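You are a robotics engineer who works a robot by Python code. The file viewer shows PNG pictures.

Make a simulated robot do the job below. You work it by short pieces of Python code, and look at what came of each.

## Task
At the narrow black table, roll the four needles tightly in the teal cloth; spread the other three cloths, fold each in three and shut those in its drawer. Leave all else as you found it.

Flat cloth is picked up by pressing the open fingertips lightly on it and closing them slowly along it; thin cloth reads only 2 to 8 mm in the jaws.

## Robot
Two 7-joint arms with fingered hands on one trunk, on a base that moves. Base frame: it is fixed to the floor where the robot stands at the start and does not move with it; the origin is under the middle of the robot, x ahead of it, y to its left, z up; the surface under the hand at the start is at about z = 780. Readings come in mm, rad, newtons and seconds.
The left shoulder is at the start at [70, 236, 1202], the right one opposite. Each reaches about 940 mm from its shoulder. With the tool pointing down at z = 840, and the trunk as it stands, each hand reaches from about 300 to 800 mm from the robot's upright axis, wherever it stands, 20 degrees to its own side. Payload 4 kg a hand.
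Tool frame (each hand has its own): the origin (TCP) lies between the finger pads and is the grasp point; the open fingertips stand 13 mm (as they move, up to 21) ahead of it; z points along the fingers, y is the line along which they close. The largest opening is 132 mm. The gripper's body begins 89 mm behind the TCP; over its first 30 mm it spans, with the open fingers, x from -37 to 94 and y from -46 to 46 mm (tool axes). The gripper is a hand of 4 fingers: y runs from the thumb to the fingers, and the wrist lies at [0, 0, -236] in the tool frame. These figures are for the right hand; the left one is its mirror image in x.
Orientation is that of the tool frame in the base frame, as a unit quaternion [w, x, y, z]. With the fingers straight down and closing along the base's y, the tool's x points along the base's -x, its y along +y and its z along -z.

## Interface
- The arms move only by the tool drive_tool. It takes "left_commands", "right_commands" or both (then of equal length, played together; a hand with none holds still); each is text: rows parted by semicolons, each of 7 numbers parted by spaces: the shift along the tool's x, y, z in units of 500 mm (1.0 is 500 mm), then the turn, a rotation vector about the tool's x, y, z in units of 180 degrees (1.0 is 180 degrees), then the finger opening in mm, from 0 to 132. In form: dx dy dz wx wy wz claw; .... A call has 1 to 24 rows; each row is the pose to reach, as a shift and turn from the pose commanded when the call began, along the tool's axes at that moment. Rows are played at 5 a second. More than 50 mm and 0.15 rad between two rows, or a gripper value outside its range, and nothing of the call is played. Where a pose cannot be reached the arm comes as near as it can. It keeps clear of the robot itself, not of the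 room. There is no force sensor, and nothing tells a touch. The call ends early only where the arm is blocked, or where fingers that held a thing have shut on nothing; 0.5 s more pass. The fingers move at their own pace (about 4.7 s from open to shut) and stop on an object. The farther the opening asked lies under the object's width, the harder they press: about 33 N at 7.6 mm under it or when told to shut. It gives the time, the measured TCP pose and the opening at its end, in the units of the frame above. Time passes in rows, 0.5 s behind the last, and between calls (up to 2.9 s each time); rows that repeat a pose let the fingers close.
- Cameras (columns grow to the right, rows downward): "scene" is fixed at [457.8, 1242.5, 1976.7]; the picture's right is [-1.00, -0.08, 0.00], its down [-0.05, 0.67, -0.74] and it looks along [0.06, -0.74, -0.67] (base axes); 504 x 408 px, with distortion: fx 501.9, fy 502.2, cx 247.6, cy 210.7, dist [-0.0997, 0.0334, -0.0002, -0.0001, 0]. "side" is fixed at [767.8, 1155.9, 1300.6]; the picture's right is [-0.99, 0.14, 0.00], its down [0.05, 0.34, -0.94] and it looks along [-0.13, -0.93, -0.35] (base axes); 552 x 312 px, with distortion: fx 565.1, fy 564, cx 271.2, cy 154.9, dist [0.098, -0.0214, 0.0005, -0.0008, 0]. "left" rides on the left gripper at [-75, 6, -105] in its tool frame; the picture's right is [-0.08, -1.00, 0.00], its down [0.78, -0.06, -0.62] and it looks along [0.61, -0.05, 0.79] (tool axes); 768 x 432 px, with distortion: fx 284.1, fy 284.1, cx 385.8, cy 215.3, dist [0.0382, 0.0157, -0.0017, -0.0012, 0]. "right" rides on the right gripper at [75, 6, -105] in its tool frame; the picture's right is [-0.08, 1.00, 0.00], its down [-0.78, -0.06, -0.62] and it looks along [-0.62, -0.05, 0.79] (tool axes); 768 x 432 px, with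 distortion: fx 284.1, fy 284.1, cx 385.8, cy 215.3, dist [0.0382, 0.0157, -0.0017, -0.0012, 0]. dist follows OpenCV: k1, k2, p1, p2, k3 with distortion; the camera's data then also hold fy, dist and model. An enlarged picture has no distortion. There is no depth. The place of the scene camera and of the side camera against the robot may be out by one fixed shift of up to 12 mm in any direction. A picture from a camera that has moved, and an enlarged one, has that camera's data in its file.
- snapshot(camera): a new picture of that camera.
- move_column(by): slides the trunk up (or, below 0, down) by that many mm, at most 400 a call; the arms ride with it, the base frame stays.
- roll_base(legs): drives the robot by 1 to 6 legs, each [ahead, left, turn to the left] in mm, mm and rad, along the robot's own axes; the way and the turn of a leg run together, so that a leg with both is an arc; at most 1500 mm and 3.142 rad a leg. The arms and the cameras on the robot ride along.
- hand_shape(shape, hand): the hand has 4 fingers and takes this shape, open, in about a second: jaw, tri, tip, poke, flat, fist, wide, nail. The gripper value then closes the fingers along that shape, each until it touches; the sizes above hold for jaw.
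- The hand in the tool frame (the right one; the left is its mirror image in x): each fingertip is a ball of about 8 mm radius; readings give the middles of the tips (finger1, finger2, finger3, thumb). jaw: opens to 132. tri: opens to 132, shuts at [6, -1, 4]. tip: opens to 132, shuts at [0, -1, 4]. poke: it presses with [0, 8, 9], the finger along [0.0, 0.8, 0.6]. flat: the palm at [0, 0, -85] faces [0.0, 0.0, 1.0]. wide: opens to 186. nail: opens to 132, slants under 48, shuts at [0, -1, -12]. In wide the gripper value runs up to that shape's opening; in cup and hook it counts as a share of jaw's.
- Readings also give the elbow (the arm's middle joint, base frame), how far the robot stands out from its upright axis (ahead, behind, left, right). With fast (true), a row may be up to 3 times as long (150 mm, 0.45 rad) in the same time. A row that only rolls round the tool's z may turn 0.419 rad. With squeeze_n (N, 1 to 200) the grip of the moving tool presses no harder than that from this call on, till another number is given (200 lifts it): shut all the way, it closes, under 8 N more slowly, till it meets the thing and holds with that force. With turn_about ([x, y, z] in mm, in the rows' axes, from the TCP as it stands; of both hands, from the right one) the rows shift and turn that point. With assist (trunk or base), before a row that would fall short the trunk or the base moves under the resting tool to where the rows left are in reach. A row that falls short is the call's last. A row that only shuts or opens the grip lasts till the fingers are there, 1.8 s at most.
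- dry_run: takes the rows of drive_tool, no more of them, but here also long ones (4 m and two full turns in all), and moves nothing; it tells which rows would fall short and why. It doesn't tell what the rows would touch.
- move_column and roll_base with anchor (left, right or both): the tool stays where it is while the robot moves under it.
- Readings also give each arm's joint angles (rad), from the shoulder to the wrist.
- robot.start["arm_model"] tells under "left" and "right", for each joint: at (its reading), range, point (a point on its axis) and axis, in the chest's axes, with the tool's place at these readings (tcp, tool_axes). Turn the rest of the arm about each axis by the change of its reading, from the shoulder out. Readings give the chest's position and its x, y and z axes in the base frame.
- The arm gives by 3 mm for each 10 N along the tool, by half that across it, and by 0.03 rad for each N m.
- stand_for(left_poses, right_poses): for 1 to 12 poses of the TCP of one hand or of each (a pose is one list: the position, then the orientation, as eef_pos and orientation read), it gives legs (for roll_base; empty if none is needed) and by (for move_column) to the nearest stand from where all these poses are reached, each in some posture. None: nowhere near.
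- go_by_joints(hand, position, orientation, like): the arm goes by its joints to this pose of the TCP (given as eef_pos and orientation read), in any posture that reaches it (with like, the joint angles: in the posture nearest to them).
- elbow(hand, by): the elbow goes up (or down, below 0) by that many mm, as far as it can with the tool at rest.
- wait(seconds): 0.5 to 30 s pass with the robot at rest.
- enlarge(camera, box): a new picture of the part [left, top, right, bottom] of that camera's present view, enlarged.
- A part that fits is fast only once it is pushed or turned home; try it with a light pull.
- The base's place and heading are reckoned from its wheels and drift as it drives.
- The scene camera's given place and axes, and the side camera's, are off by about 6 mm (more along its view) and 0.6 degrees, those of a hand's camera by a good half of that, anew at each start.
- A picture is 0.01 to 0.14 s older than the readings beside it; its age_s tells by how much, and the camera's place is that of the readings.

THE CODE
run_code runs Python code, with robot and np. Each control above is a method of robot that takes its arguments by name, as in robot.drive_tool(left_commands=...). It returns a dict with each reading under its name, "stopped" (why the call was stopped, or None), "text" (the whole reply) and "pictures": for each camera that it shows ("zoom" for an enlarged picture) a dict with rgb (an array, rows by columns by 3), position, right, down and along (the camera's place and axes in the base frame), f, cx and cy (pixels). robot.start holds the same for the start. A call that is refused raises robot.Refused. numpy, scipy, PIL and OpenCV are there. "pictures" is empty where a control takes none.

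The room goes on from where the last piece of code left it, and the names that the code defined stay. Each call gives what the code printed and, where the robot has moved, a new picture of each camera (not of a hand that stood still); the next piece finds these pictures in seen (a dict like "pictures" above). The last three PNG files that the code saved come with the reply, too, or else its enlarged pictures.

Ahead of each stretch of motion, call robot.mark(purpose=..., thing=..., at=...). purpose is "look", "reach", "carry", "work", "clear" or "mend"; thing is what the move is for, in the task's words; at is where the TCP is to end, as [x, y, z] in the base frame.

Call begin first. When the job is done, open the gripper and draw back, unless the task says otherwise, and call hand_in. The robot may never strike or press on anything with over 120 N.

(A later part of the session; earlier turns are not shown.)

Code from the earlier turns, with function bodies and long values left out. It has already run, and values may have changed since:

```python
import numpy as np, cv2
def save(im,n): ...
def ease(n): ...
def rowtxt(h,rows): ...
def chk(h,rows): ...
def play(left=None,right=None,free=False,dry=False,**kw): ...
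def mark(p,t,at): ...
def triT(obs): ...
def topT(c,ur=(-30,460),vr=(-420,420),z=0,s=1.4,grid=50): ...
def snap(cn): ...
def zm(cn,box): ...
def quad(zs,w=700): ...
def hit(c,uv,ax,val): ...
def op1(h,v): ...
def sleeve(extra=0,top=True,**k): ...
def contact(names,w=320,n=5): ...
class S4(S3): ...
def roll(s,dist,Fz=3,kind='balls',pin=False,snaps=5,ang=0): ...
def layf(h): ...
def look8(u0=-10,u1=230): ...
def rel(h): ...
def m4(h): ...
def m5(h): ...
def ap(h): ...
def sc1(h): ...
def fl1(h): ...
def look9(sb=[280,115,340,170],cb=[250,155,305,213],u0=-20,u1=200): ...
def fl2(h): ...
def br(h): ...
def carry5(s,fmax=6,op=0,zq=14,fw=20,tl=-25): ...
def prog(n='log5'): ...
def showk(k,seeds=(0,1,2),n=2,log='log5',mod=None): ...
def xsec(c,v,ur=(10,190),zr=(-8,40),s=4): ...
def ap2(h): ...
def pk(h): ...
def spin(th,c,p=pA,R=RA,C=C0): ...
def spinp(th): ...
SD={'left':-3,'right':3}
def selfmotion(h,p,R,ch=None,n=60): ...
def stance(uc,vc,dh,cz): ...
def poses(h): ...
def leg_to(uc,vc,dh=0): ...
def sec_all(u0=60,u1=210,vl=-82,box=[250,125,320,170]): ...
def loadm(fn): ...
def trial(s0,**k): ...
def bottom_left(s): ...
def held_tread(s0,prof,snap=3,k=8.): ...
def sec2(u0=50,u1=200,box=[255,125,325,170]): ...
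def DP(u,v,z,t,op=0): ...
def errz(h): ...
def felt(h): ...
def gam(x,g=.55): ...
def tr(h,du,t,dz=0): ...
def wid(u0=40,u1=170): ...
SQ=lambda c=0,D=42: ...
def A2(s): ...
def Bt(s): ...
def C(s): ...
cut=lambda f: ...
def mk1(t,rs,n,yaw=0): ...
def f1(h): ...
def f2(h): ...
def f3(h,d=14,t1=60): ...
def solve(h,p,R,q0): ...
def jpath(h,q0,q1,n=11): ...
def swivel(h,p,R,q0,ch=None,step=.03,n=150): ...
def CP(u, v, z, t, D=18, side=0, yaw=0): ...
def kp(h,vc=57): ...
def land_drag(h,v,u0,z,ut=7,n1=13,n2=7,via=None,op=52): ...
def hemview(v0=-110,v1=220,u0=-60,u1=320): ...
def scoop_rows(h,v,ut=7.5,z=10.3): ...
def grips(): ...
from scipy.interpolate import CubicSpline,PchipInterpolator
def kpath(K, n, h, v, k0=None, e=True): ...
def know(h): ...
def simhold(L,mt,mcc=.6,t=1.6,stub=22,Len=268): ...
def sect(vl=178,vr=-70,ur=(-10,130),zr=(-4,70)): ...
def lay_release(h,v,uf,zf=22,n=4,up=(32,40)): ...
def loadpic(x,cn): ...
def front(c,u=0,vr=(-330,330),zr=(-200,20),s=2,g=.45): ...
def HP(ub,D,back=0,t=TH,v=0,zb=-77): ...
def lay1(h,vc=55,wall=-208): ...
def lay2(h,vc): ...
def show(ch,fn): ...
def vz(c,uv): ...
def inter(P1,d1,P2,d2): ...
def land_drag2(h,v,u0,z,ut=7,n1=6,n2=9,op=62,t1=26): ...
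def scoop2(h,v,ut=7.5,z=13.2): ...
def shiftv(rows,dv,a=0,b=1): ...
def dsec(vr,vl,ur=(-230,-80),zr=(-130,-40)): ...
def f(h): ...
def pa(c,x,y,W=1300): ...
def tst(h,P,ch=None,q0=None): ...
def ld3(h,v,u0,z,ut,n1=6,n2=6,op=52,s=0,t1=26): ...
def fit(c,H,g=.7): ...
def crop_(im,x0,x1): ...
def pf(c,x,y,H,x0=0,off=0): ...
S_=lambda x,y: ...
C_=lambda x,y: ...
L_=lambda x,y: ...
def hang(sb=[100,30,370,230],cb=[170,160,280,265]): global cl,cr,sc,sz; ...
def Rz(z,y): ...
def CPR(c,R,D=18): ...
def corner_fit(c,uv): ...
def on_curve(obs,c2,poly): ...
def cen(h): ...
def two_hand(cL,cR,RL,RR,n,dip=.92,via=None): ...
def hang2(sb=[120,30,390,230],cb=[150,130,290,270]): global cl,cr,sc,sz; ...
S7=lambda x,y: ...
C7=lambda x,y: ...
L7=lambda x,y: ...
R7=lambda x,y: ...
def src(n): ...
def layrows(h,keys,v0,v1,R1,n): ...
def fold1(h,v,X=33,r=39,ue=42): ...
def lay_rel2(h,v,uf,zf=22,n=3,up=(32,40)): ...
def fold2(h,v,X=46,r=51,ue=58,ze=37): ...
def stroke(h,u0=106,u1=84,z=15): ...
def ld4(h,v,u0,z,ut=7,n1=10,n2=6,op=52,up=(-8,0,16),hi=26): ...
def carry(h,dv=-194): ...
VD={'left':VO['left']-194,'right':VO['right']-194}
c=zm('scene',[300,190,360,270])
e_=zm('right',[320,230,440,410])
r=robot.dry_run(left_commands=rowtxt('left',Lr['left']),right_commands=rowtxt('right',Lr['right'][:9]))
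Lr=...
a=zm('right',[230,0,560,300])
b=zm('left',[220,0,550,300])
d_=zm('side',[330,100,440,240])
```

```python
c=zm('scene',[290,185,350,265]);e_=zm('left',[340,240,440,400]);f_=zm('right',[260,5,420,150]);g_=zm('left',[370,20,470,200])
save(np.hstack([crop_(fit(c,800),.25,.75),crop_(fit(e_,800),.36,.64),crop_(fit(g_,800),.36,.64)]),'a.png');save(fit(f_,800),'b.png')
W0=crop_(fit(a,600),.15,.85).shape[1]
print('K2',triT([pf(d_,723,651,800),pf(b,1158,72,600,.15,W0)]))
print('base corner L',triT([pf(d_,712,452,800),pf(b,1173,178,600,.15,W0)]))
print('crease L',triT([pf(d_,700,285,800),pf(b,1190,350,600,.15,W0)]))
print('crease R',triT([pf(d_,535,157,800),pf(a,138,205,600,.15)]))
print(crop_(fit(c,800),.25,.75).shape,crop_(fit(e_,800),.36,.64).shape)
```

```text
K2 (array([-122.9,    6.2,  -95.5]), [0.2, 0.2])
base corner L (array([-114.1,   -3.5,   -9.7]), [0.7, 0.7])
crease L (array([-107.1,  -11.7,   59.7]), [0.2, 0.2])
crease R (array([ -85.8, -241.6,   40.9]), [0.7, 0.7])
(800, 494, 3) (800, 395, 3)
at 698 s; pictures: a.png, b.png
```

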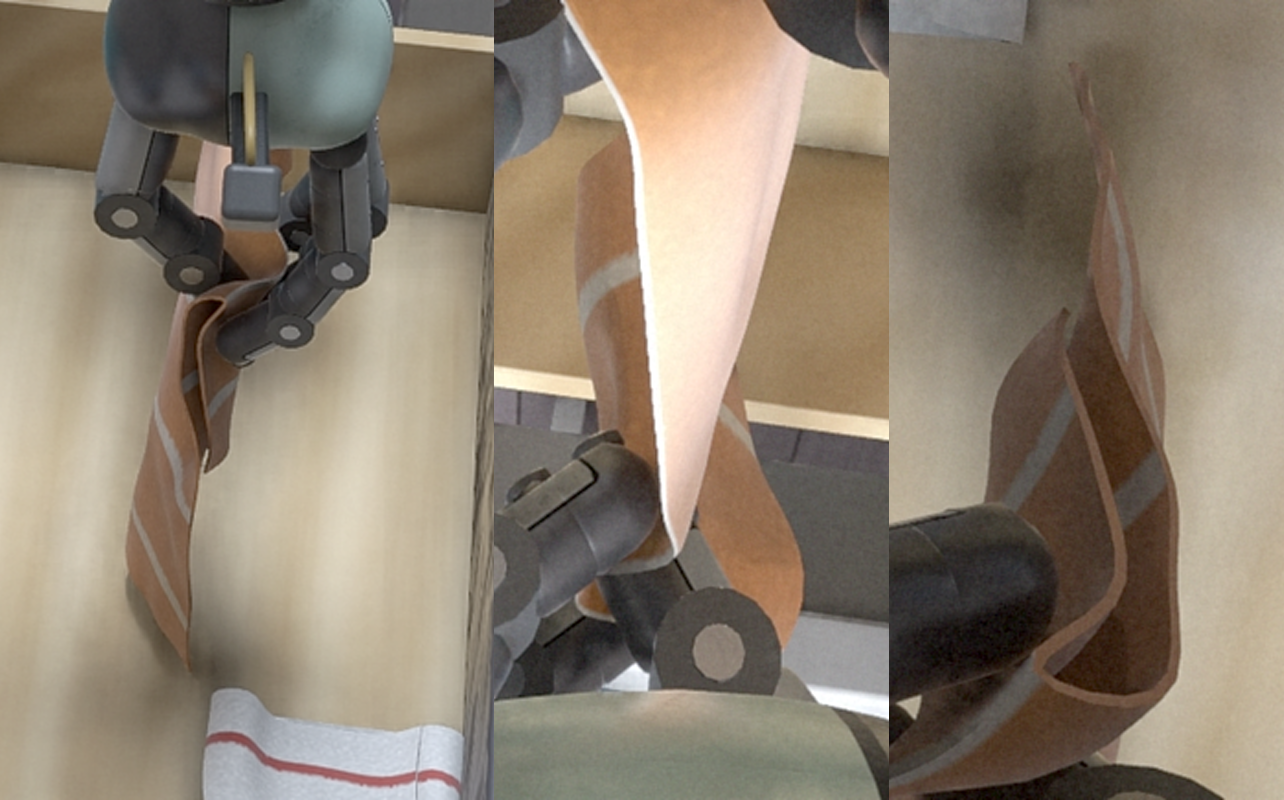

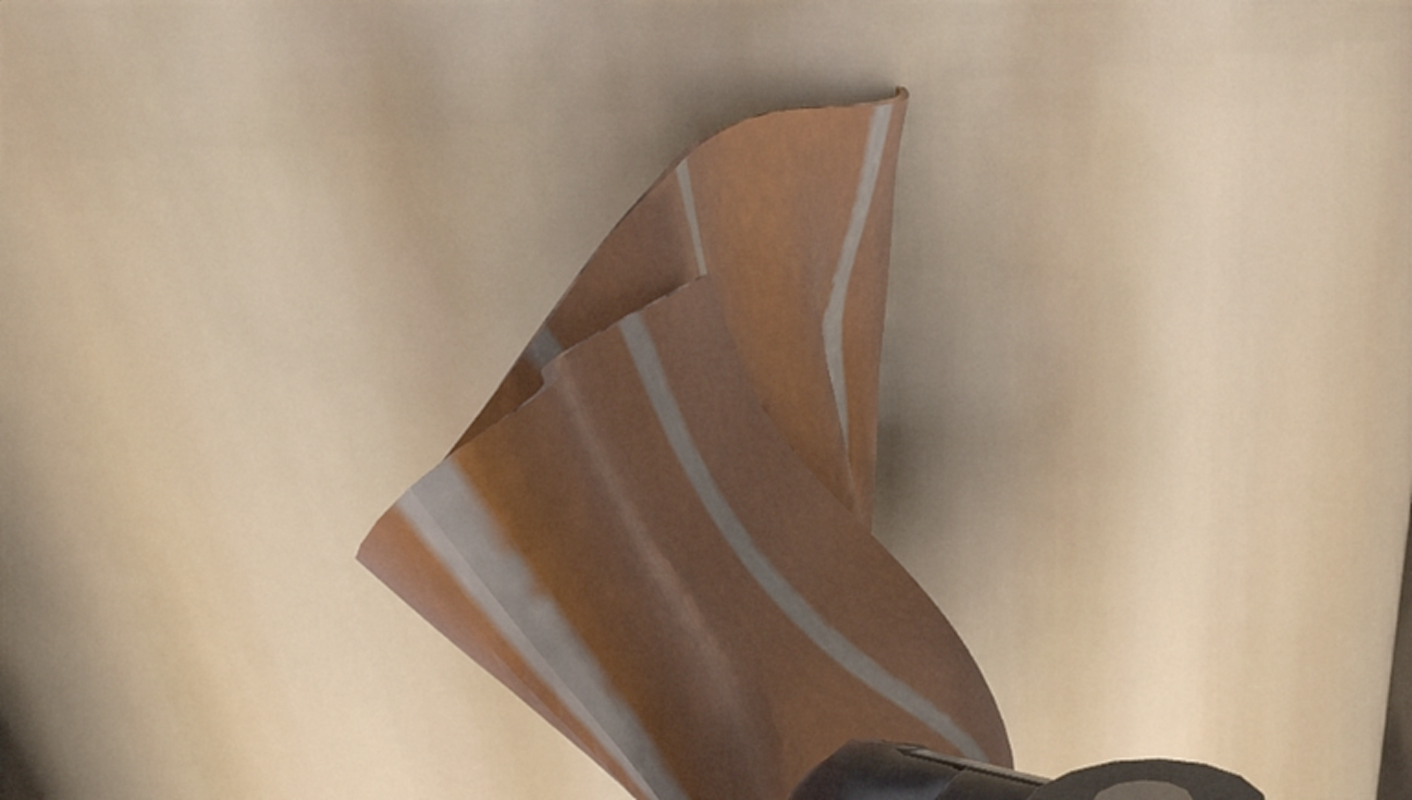

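```python
DZ={'left':0,'right':6}
def ph1(h):
    dz=DZ[h]
    a=kpath([know(h),(-146,36+dz,-4,18),(-146,18+dz,0,18),(-100,-25+dz,10,18),(-42,-65+dz,24,18)],15,h,VD[h])
    return shiftv(a,-7,0,.35)
L=ph1('left');R_=ph1('right');print(chk('left',L),chk('right',R_))
r=robot.dry_run(left_commands=rowtxt('left',L),right_commands=rowtxt('right',R_));print(r['text'][:100])
def dview(sb=[325,120,435,240]):
    global da,db,dd,dc
    da=zm('right',[200,0,700,300]);db=zm('left',[70,0,570,300]);dd=zm('side',sb);dc=zm('scene',[270,175,360,275])
    save(np.hstack([fit(db,500),fit(da,500)]),'a.png');save(np.hstack([crop_(fit(dd,700),.2,.8),crop_(fit(dc,700),.1,.9)]),'b.png')
if 'every row' in r['text']:
    mark('mend','orange cloth, refold in three',[-42,-45,-61])
    play(left=L,right=R_,squeeze_n=10);VD={h:VD[h]-7 for h in VD}
    dview()
```

```text
[16.757  0.05 ] [16.71  0.05]
every row is in reach
left fingertips at the last pose, as now bent (base frame): [[401.0, -37.0, 73
left t=701.2 [-45.  -46.2 -60.9] {'tilt': 24.0, 'side': -3.2, 'yaw': -178.9} open 0.0 err [-0.2 -1.4  0.4] q [ 1.13 -0.18 -2.11  1.53 -1.12 -0.84  0.18]
right t=701.2 [ -44.3 -203.4  -54.5] {'tilt': 24.0, 'side': 3.3, 'yaw': 178.7} open 0.0 err [ 0.5 -2.2  0.8] q [ 1.07  1.07 -2.16  2.09 -0.16 -0.86 -1.15]
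at 701 s; pictures: scene, right, left, side, a.png, b.png
```

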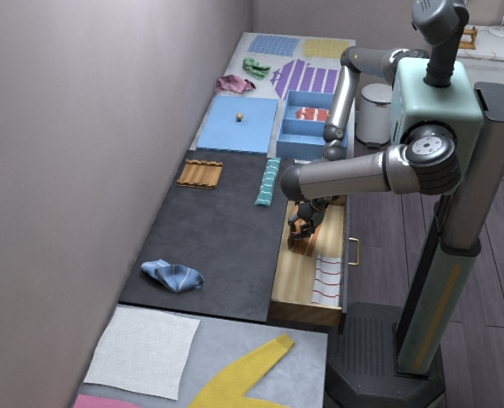

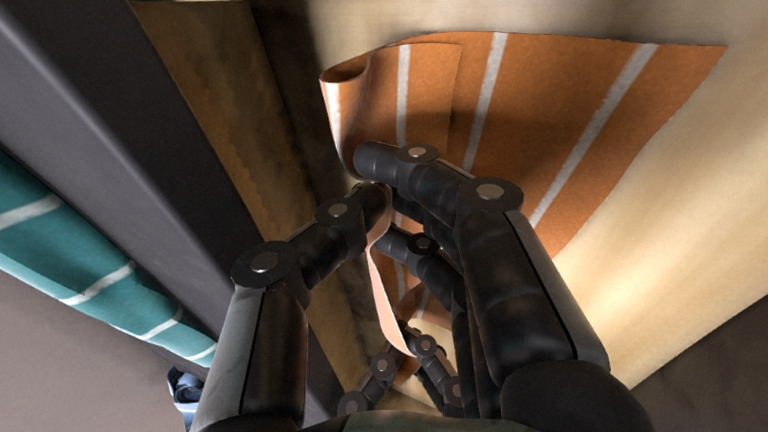

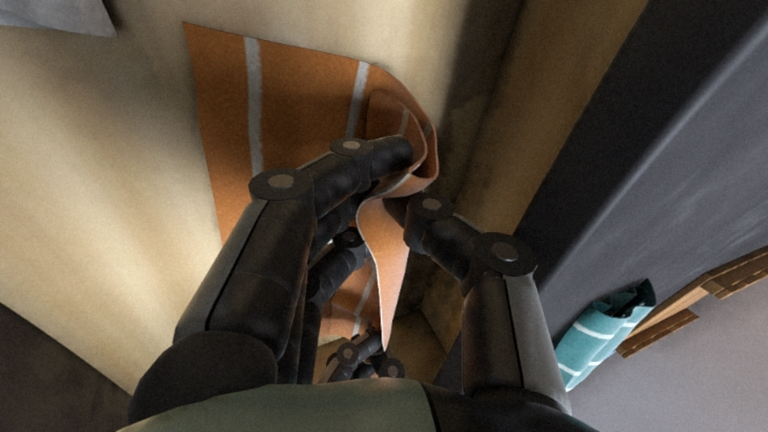

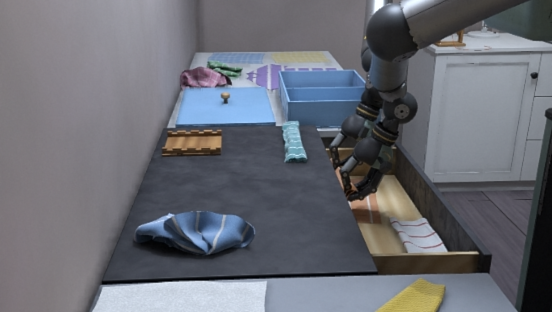

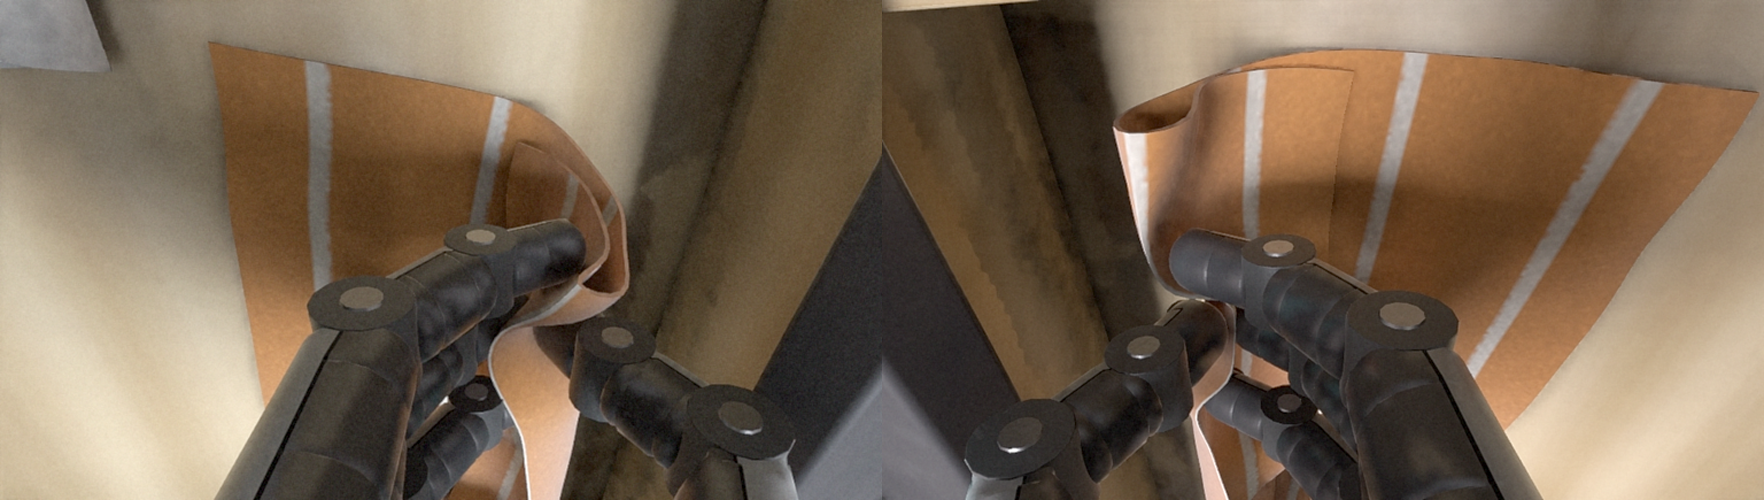

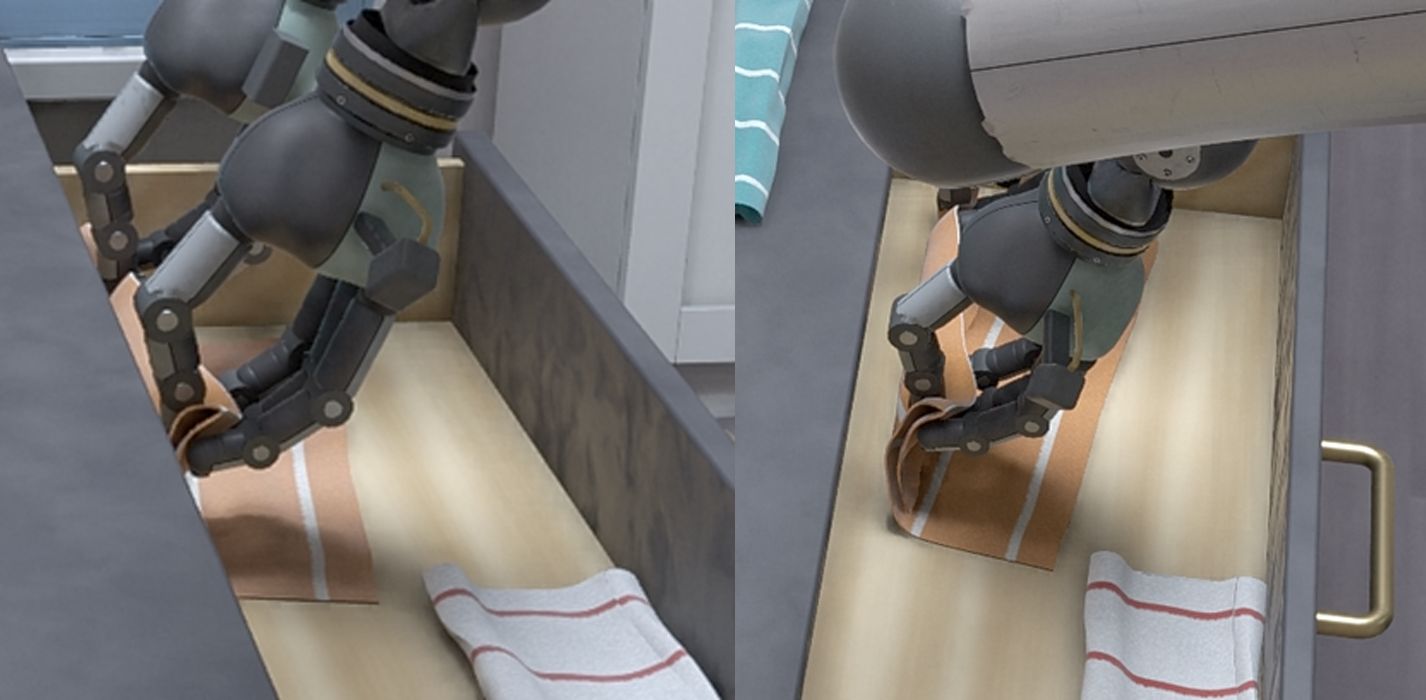

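```python
W0=fit(db,500).shape[1];ZF=-116.5
def hL(x,y,ax=2,val=ZF): c,uv=pf(db,x,y,500);return hit(c,uv,ax,val)
def hR(x,y,ax=2,val=ZF): c,uv=pf(da,x,y,500,0,W0);return hit(c,uv,ax,val)
print('L hem',hL(209,43),hL(260,400),'s1',hL(317,63),'s2',hL(502,98))
print('R hem',hR(1757,92),hR(1515,420),'s1',hR(1645,82),hR(1480,365),'s2',hR(1414,55),hR(1365,275),'base hem',hR(1355,71),hR(1330,250),'s5',hR(1258,70))
save(np.hstack([xsec(da,-268,(-170,30),(-125,-30),4),xsec(db,0,(-170,30),(-125,-30),4)]),'x.png')
save(topT(dc,(-220,20),(-290,30),ZF,3,20),'a.png')
```

```text
L hem [-105.2   11.9 -116.5] [-122.2  -98.5 -116.5] s1 [ -83.2    8.4 -116.5] s2 [ -34.1    0.4 -116.5]
R hem [-145.5 -246.8 -116.5] [-128.3 -134.7 -116.5] s1 [-125.1 -249.  -116.5] [-111.2 -158.3 -116.5] s2 [ -74.5 -255.7 -116.5] [ -67.9 -189.3 -116.5] base hem [ -59.9 -252.3 -116.5] [ -55.2 -197.5 -116.5] s5 [ -31.9 -253.1 -116.5]
at 701 s; pictures: x.png, a.png
```

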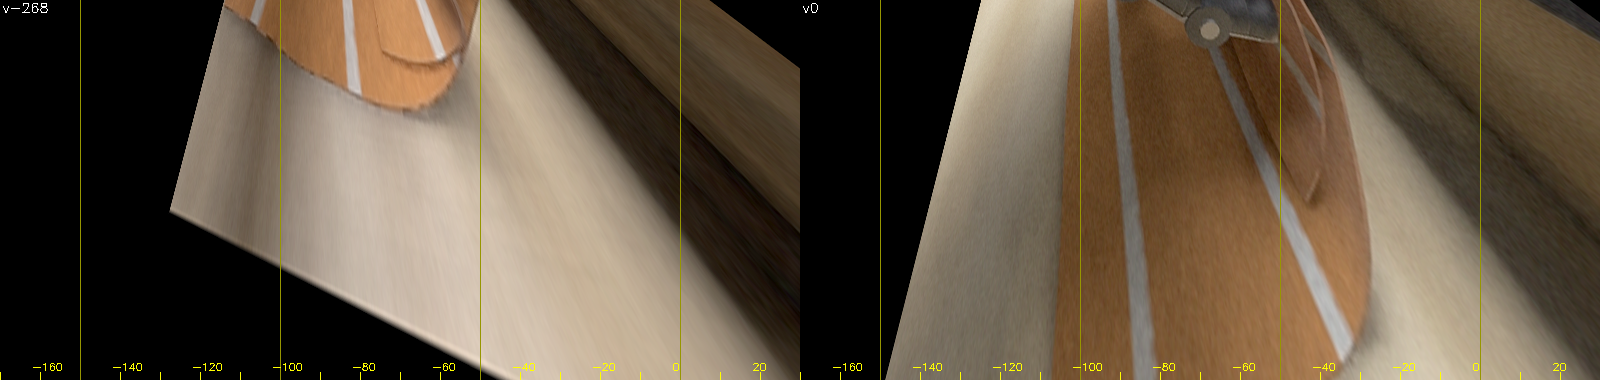

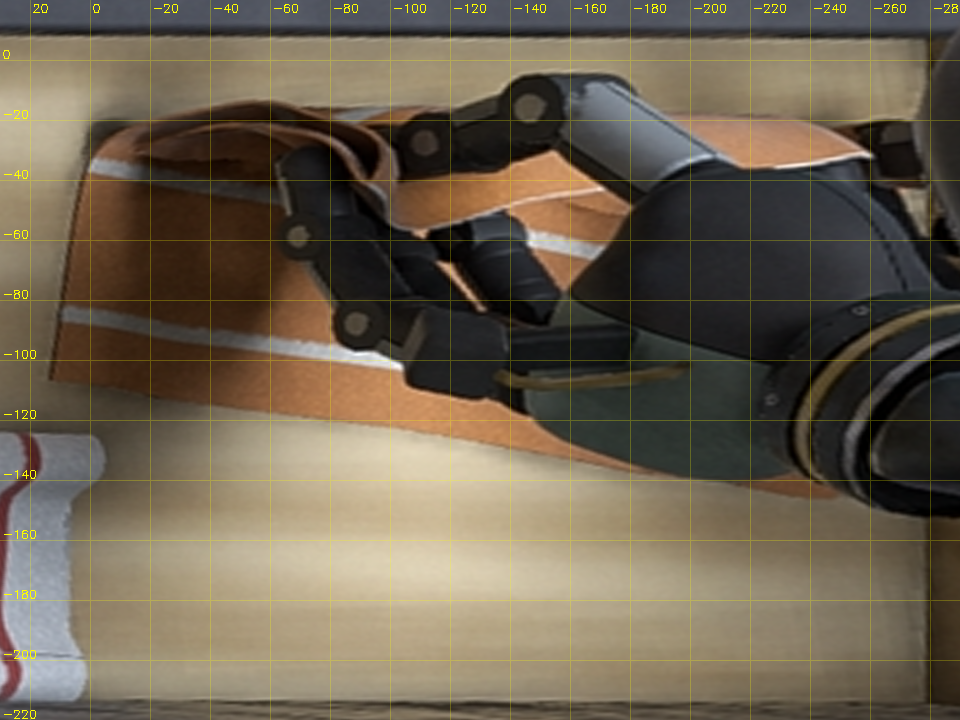

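```python
def path3(h,K,n,yaw=0):
    # K: (u,v,z,tilt) keys, even timing between keys
    K=np.array([[*cen(h),know(h)[2]]]+K,float);g=PchipInterpolator(np.linspace(0,1,len(K)),K)
    return [CP(k[0],k[1],k[2],k[3],18,SD[h],yaw*s) for k,s in zip(g(ease(n)),ease(n))]
L=path3('left',[(-44,-45,-64,23),(-56,-43,-71,22),(-69,-41,-81,21),(-78,-39,-90,20)],12,-6)
R_=path3('right',[(-56,-199,-40,23),(-85,-195,-45,22),(-114,-191,-65,21),(-131,-188,-88,20)],12,-6)
print(chk('left',L),chk('right',R_))
r=robot.dry_run(left_commands=rowtxt('left',L),right_commands=rowtxt('right',R_));print(r['text'][:100])
if 'every row' in r['text']:
    mark('mend','orange cloth, refold in three',[-78,-39,-86])
    play(left=L,right=R_,squeeze_n=10)
    dview()
```

```text
[7.052 0.013] [15.098  0.013]
every row is in reach
left fingertips at the last pose, as now bent (base frame): [[368.0, -28.0, 70
left t=704.0 [-80.4 -39.2 -85.6] {'tilt': 19.6, 'side': -5.2, 'yaw': 175.1} open 0.0 err [ 0.  -0.7  0.5] q [ 1.07 -0.12 -2.13  1.57 -1.01 -0.84 -0.  ]
right t=704.0 [-132.7 -188.7  -83.8] {'tilt': 20.0, 'side': 1.1, 'yaw': 172.8} open 0.0 err [ 0.7 -0.8  0.3] q [ 0.86  1.04 -2.17  2.12  0.05 -1.   -1.21]
at 704 s; pictures: scene, right, left, side, a.png, b.png
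```

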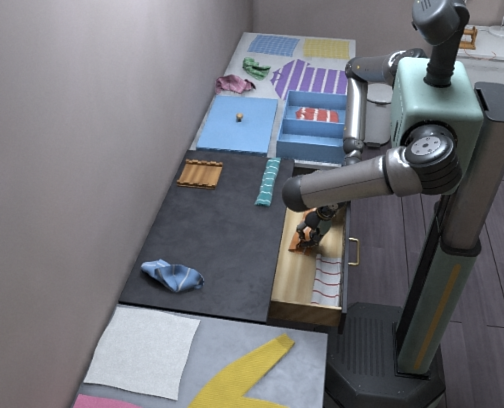

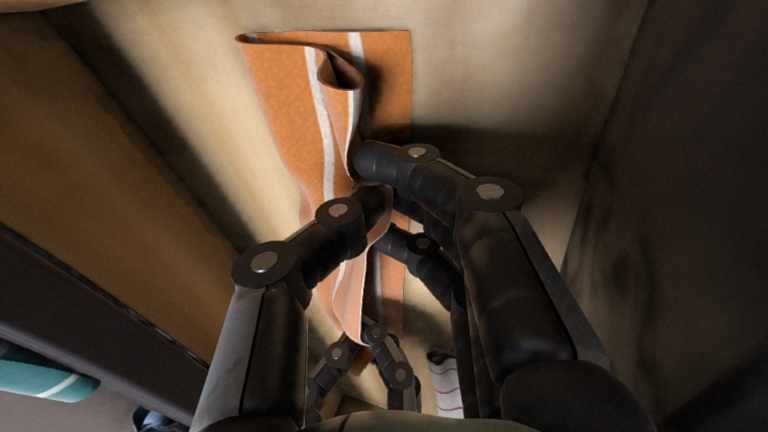

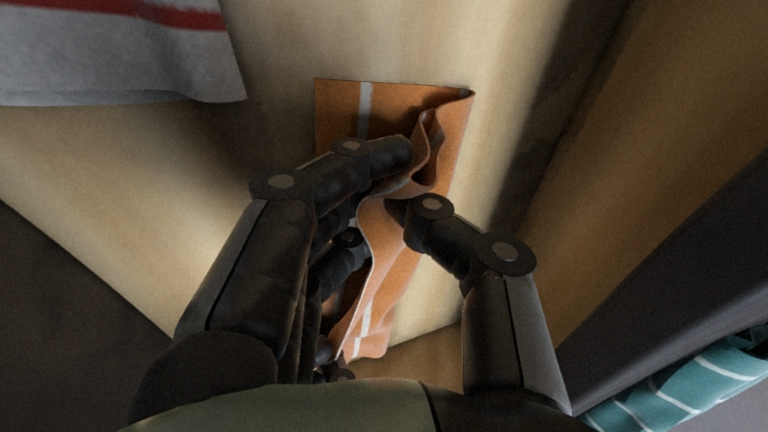

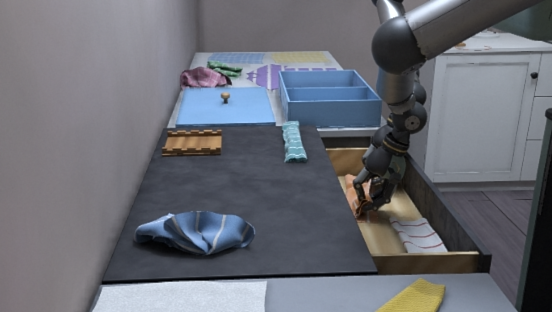

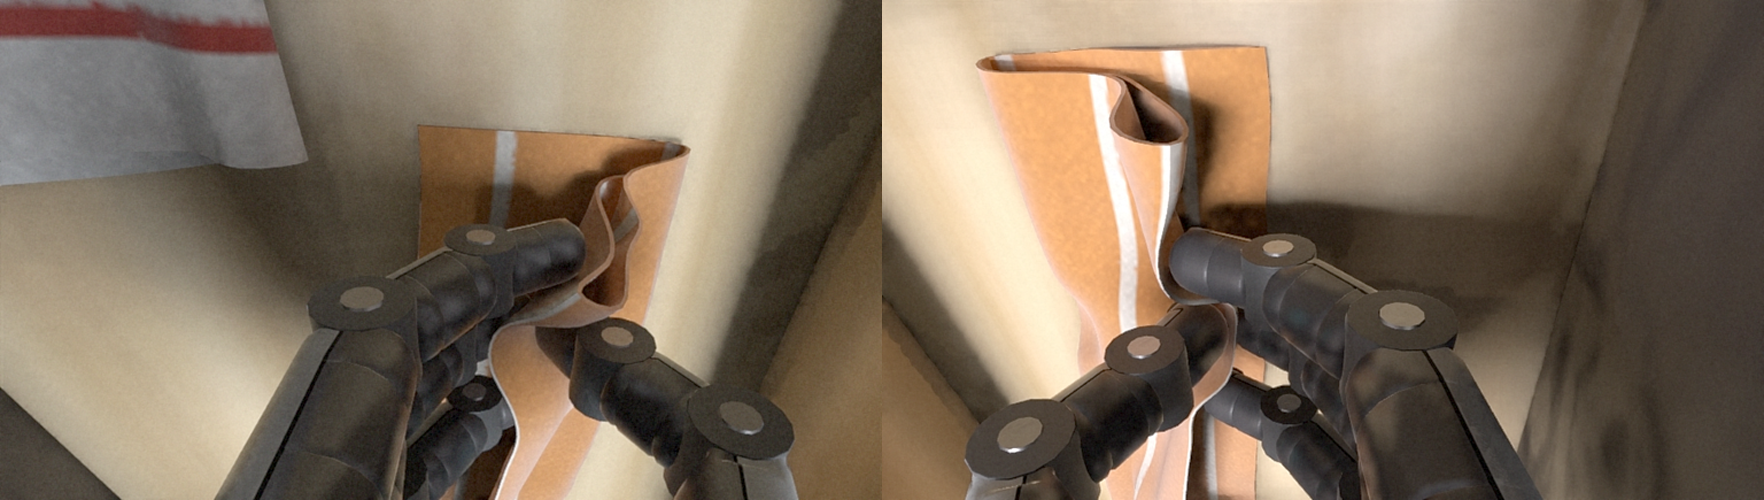

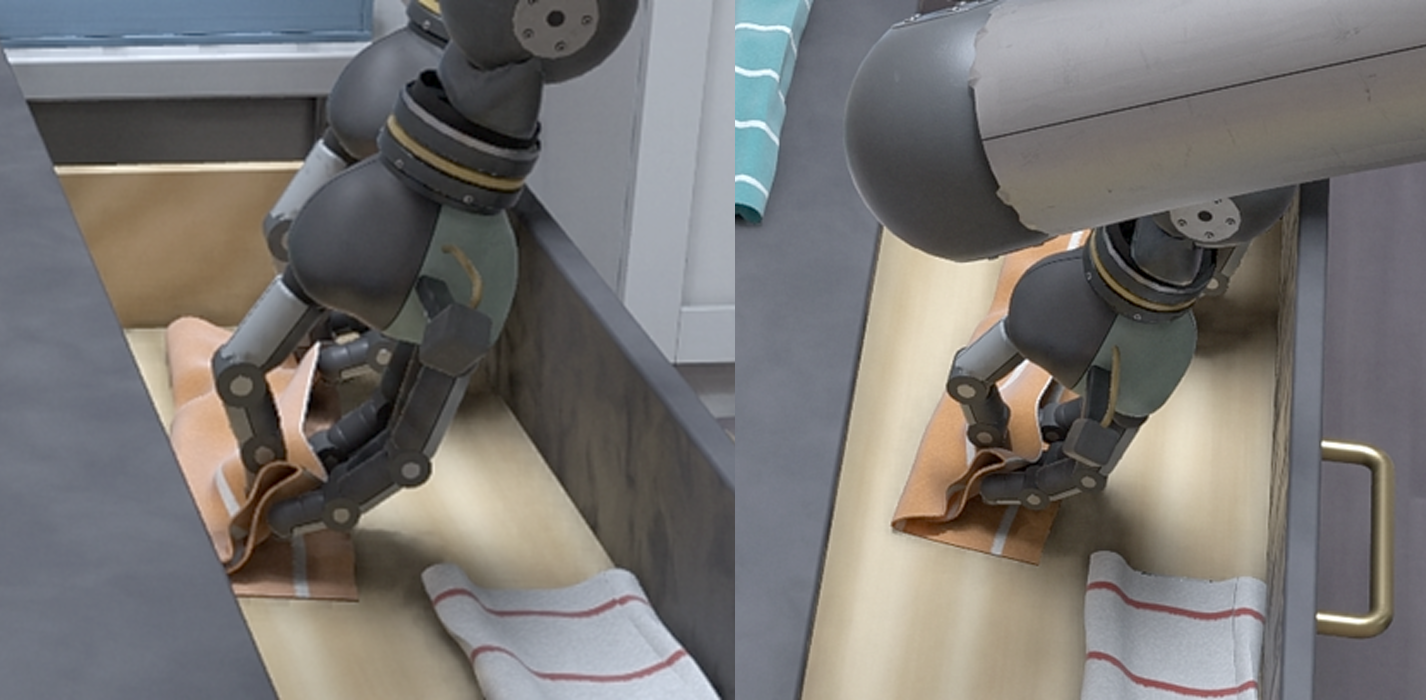

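```python
a=zm('left',[370,70,490,210]);b=zm('right',[225,15,385,115]);c=zm('scene',[285,225,325,260]);d_=zm('side',[345,195,385,228]);e_=zm('right',[290,240,430,380]);f_=zm('left',[300,230,440,380])
save(quad([a,b,c,d_,e_,f_],800),'a.png')
```

```text
at 704 s; pictures: a.png
```

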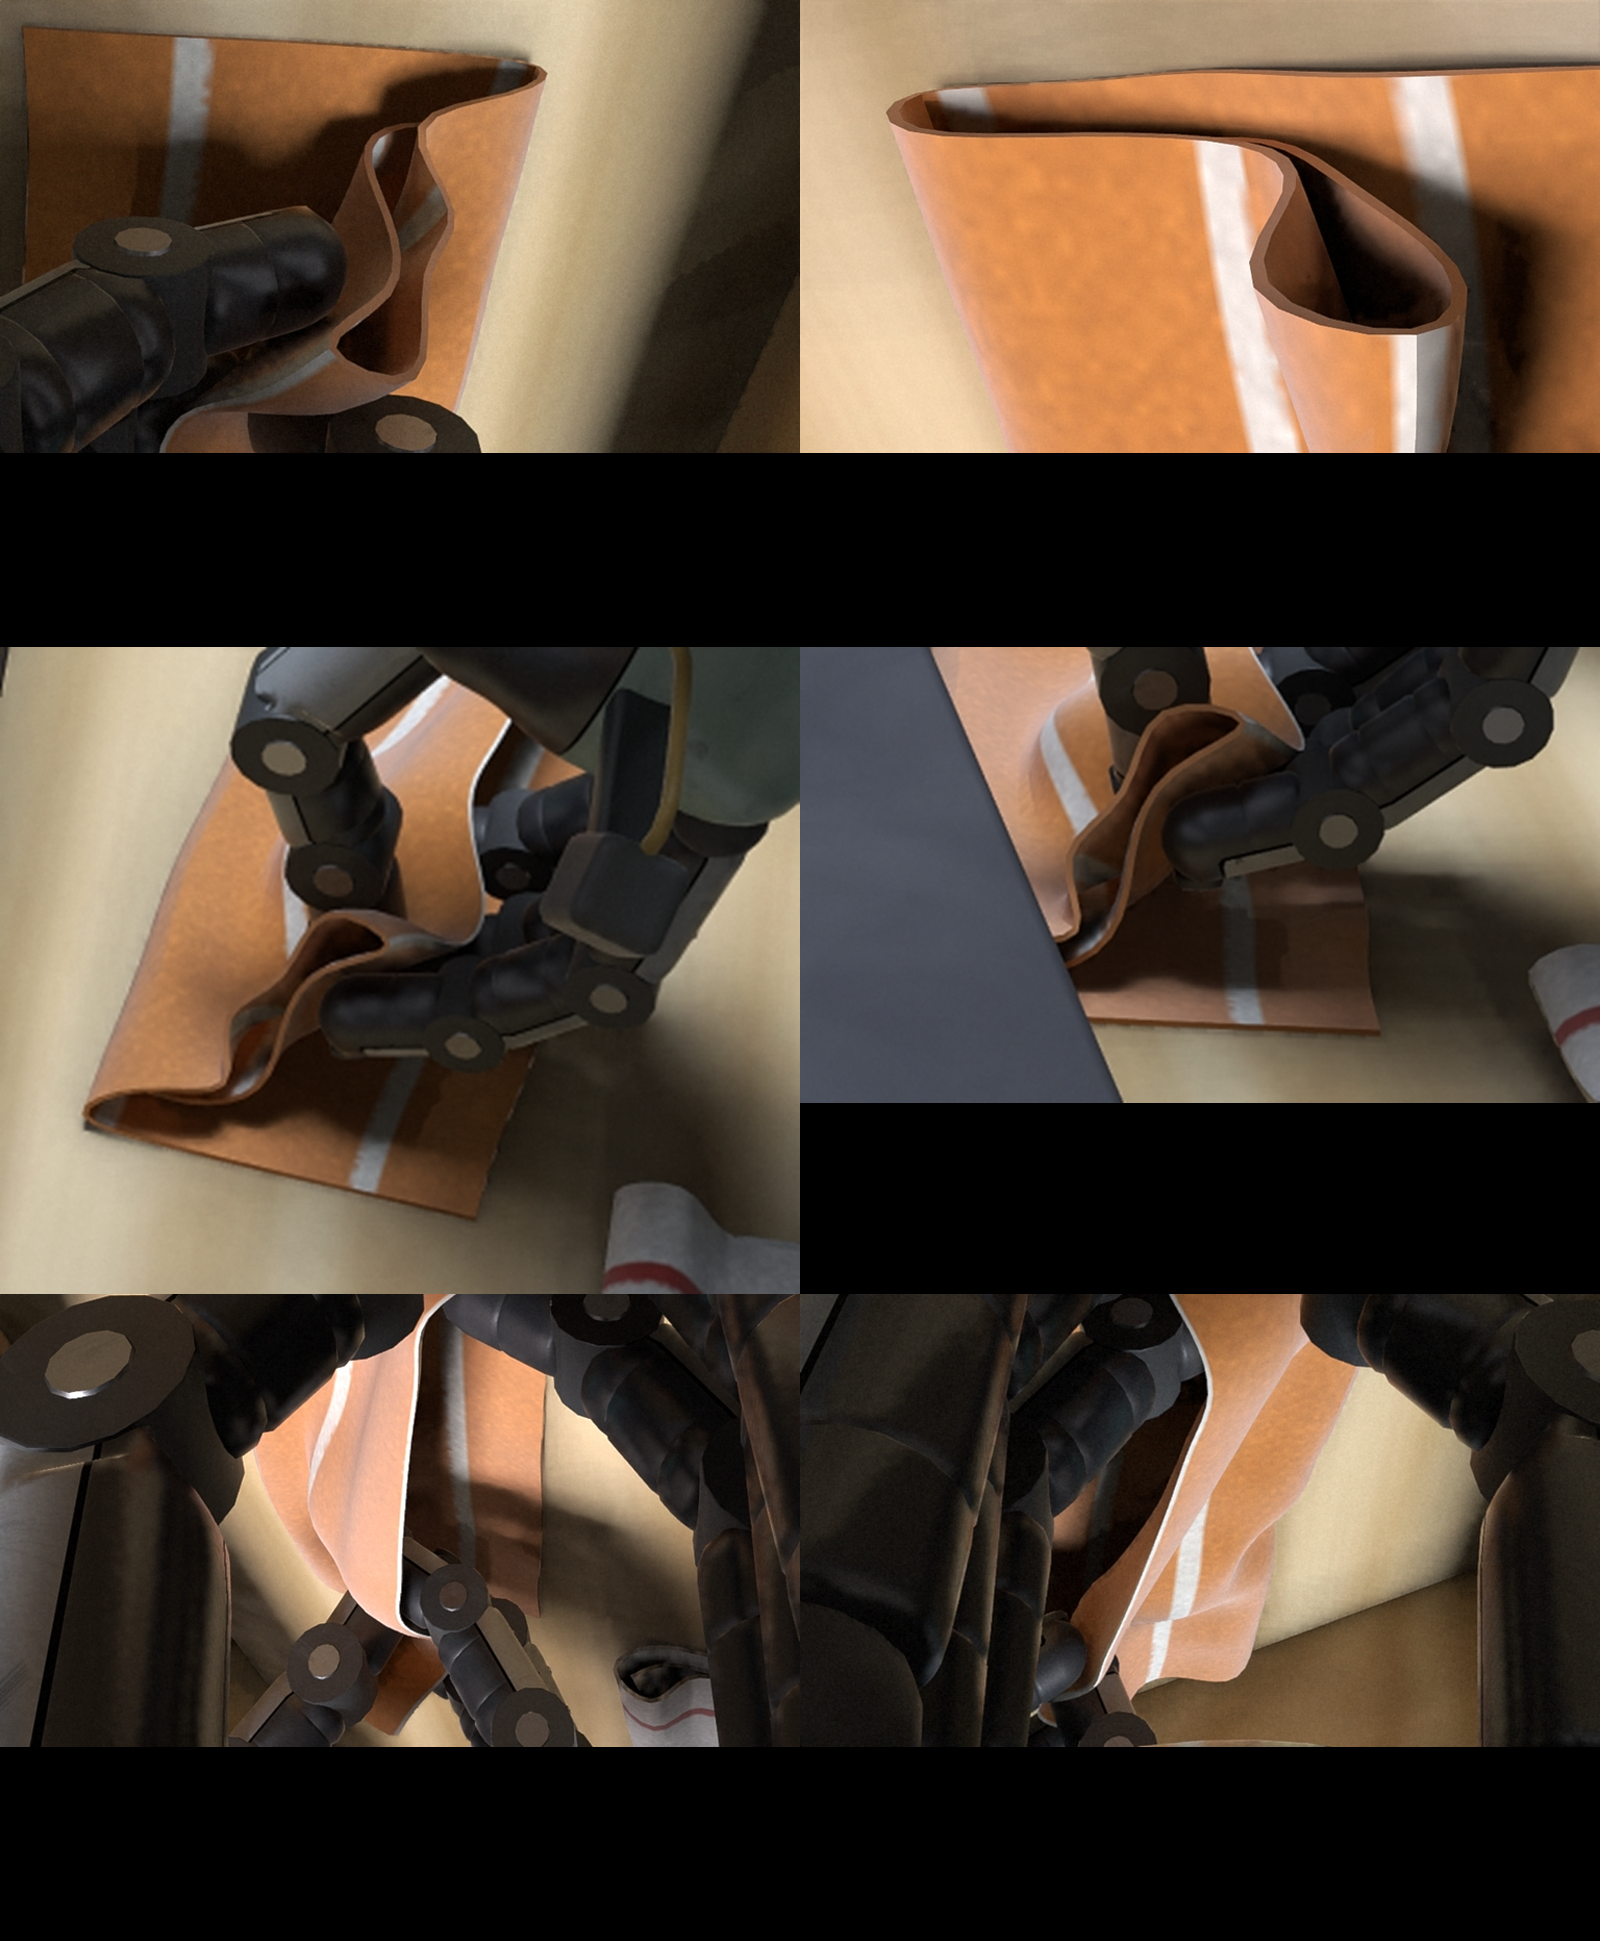

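```python
stL=[(-5,-1,20,18),(-10,-2,20,18),(-11,-2,20,29),(-13,-2,20,34),(-17,-2,19,39),(-22,-2,18,44),(-28,-1,16,49),(-34,1,14,54),(-39,6,12,58),(-41,18,10,60),(-41,36,10,60)]
stR=[(-1,-1,20,18),(-3,-2,19,18),(-4,-2,18,28),(-5,-2,16,32),(-7,-2,14,36),(-10,-2,11,39),(-13,-1,8,42),(-16,1,6,44),(-18,6,5,46),(-18,18,5,46),(-15,36,6,48)]
L=[CP(-78+du,-39-.15*du,-90+dz,t,D,-3,-6) for du,dz,t,D in stL];R_=[CP(-131+du,-188-.15*du,-88+dz,t,D,3,-6) for du,dz,t,D in stR]
mark('clear','orange cloth',L[-1][0])
play(left=L,right=R_)
dview()
```

```text
left t=706.7 [-121.3  -33.3  -48.9] {'tilt': 9.7, 'side': -4.2, 'yaw': 174.5} open 40.8 err [-0.6 -0.8  0.8] q [ 1.09 -0.08 -2.    1.7  -1.2  -0.7   0.1 ]
right t=706.7 [-147.1 -187.1  -47.4] {'tilt': 6.1, 'side': 2.6, 'yaw': 173.7} open 30.0 err [ 0.4 -1.3  0.2] q [ 0.97  1.06 -1.95  2.2  -0.77 -0.79 -0.62]
at 707 s; pictures: scene, right, left, side, a.png, b.png
```

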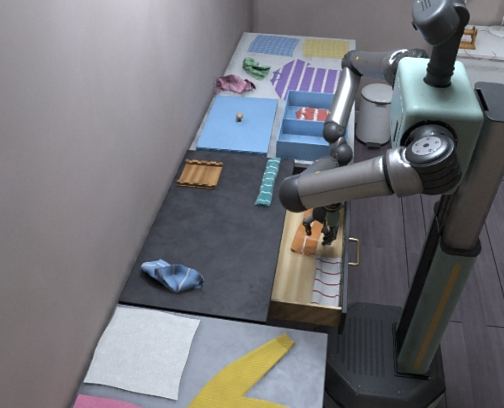

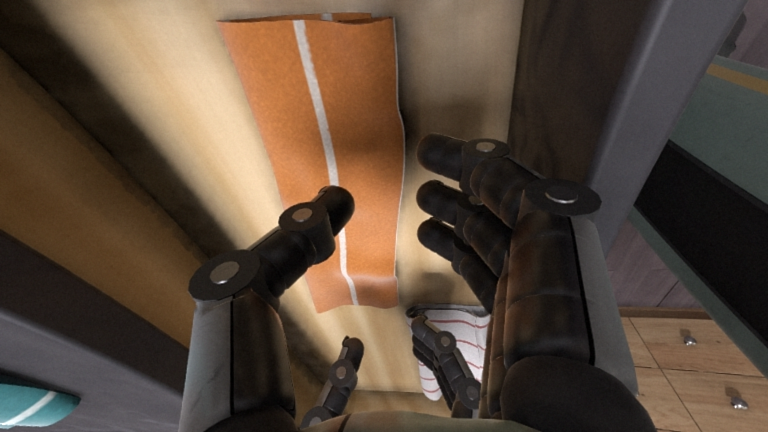

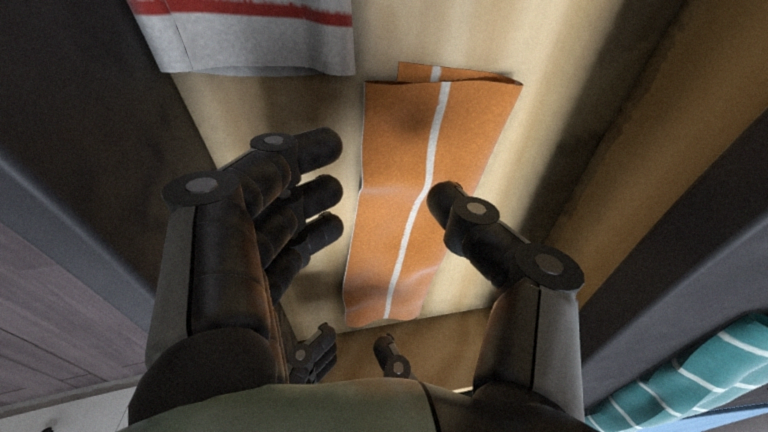

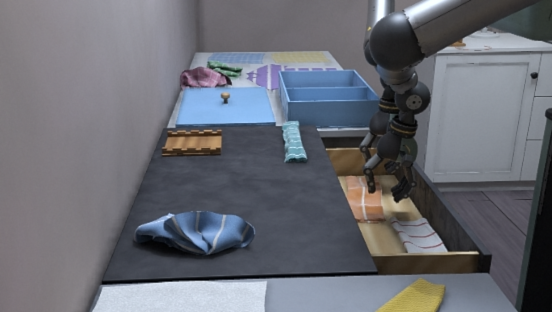

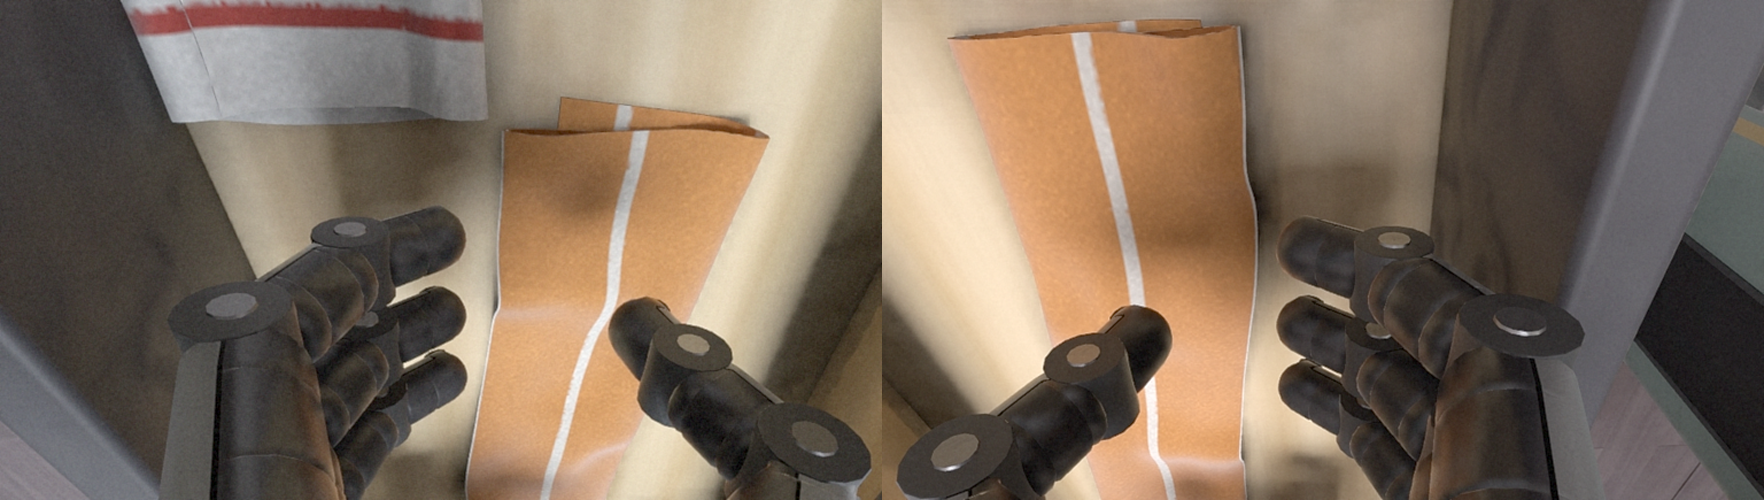

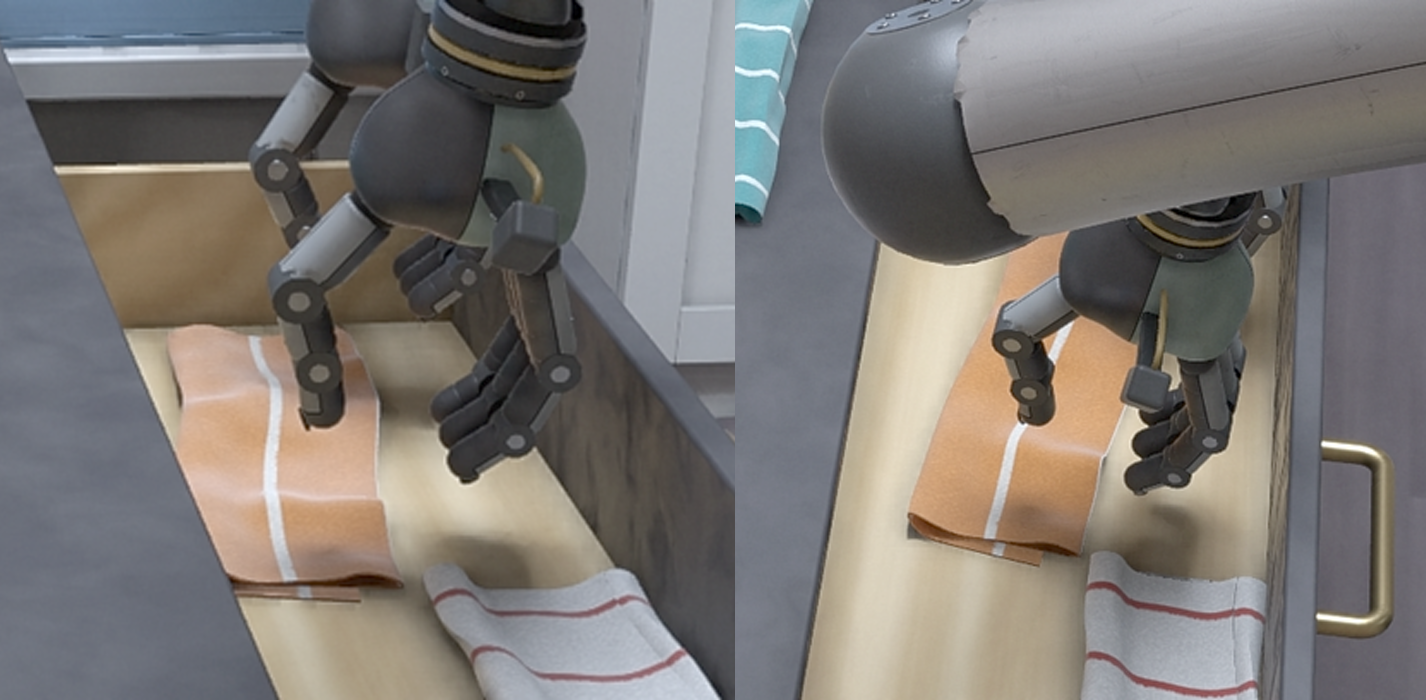

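```python
cl=snap('left');cr=snap('right')
save(np.hstack([topT(cl,(-220,20),(-160,40),-111,3,20),topT(cr,(-220,20),(-290,-90),-111,3,20)]),'a.png')
a=zm('left',[350,40,540,110]);b=zm('right',[205,0,415,70]);c=zm('scene',[285,235,325,262]);e_=zm('right',[295,270,420,330]);f_=zm('left',[320,290,440,345])
save(quad([a,b,e_,f_,c],800),'b.png')
```

```text
at 707 s; pictures: a.png, b.png
```

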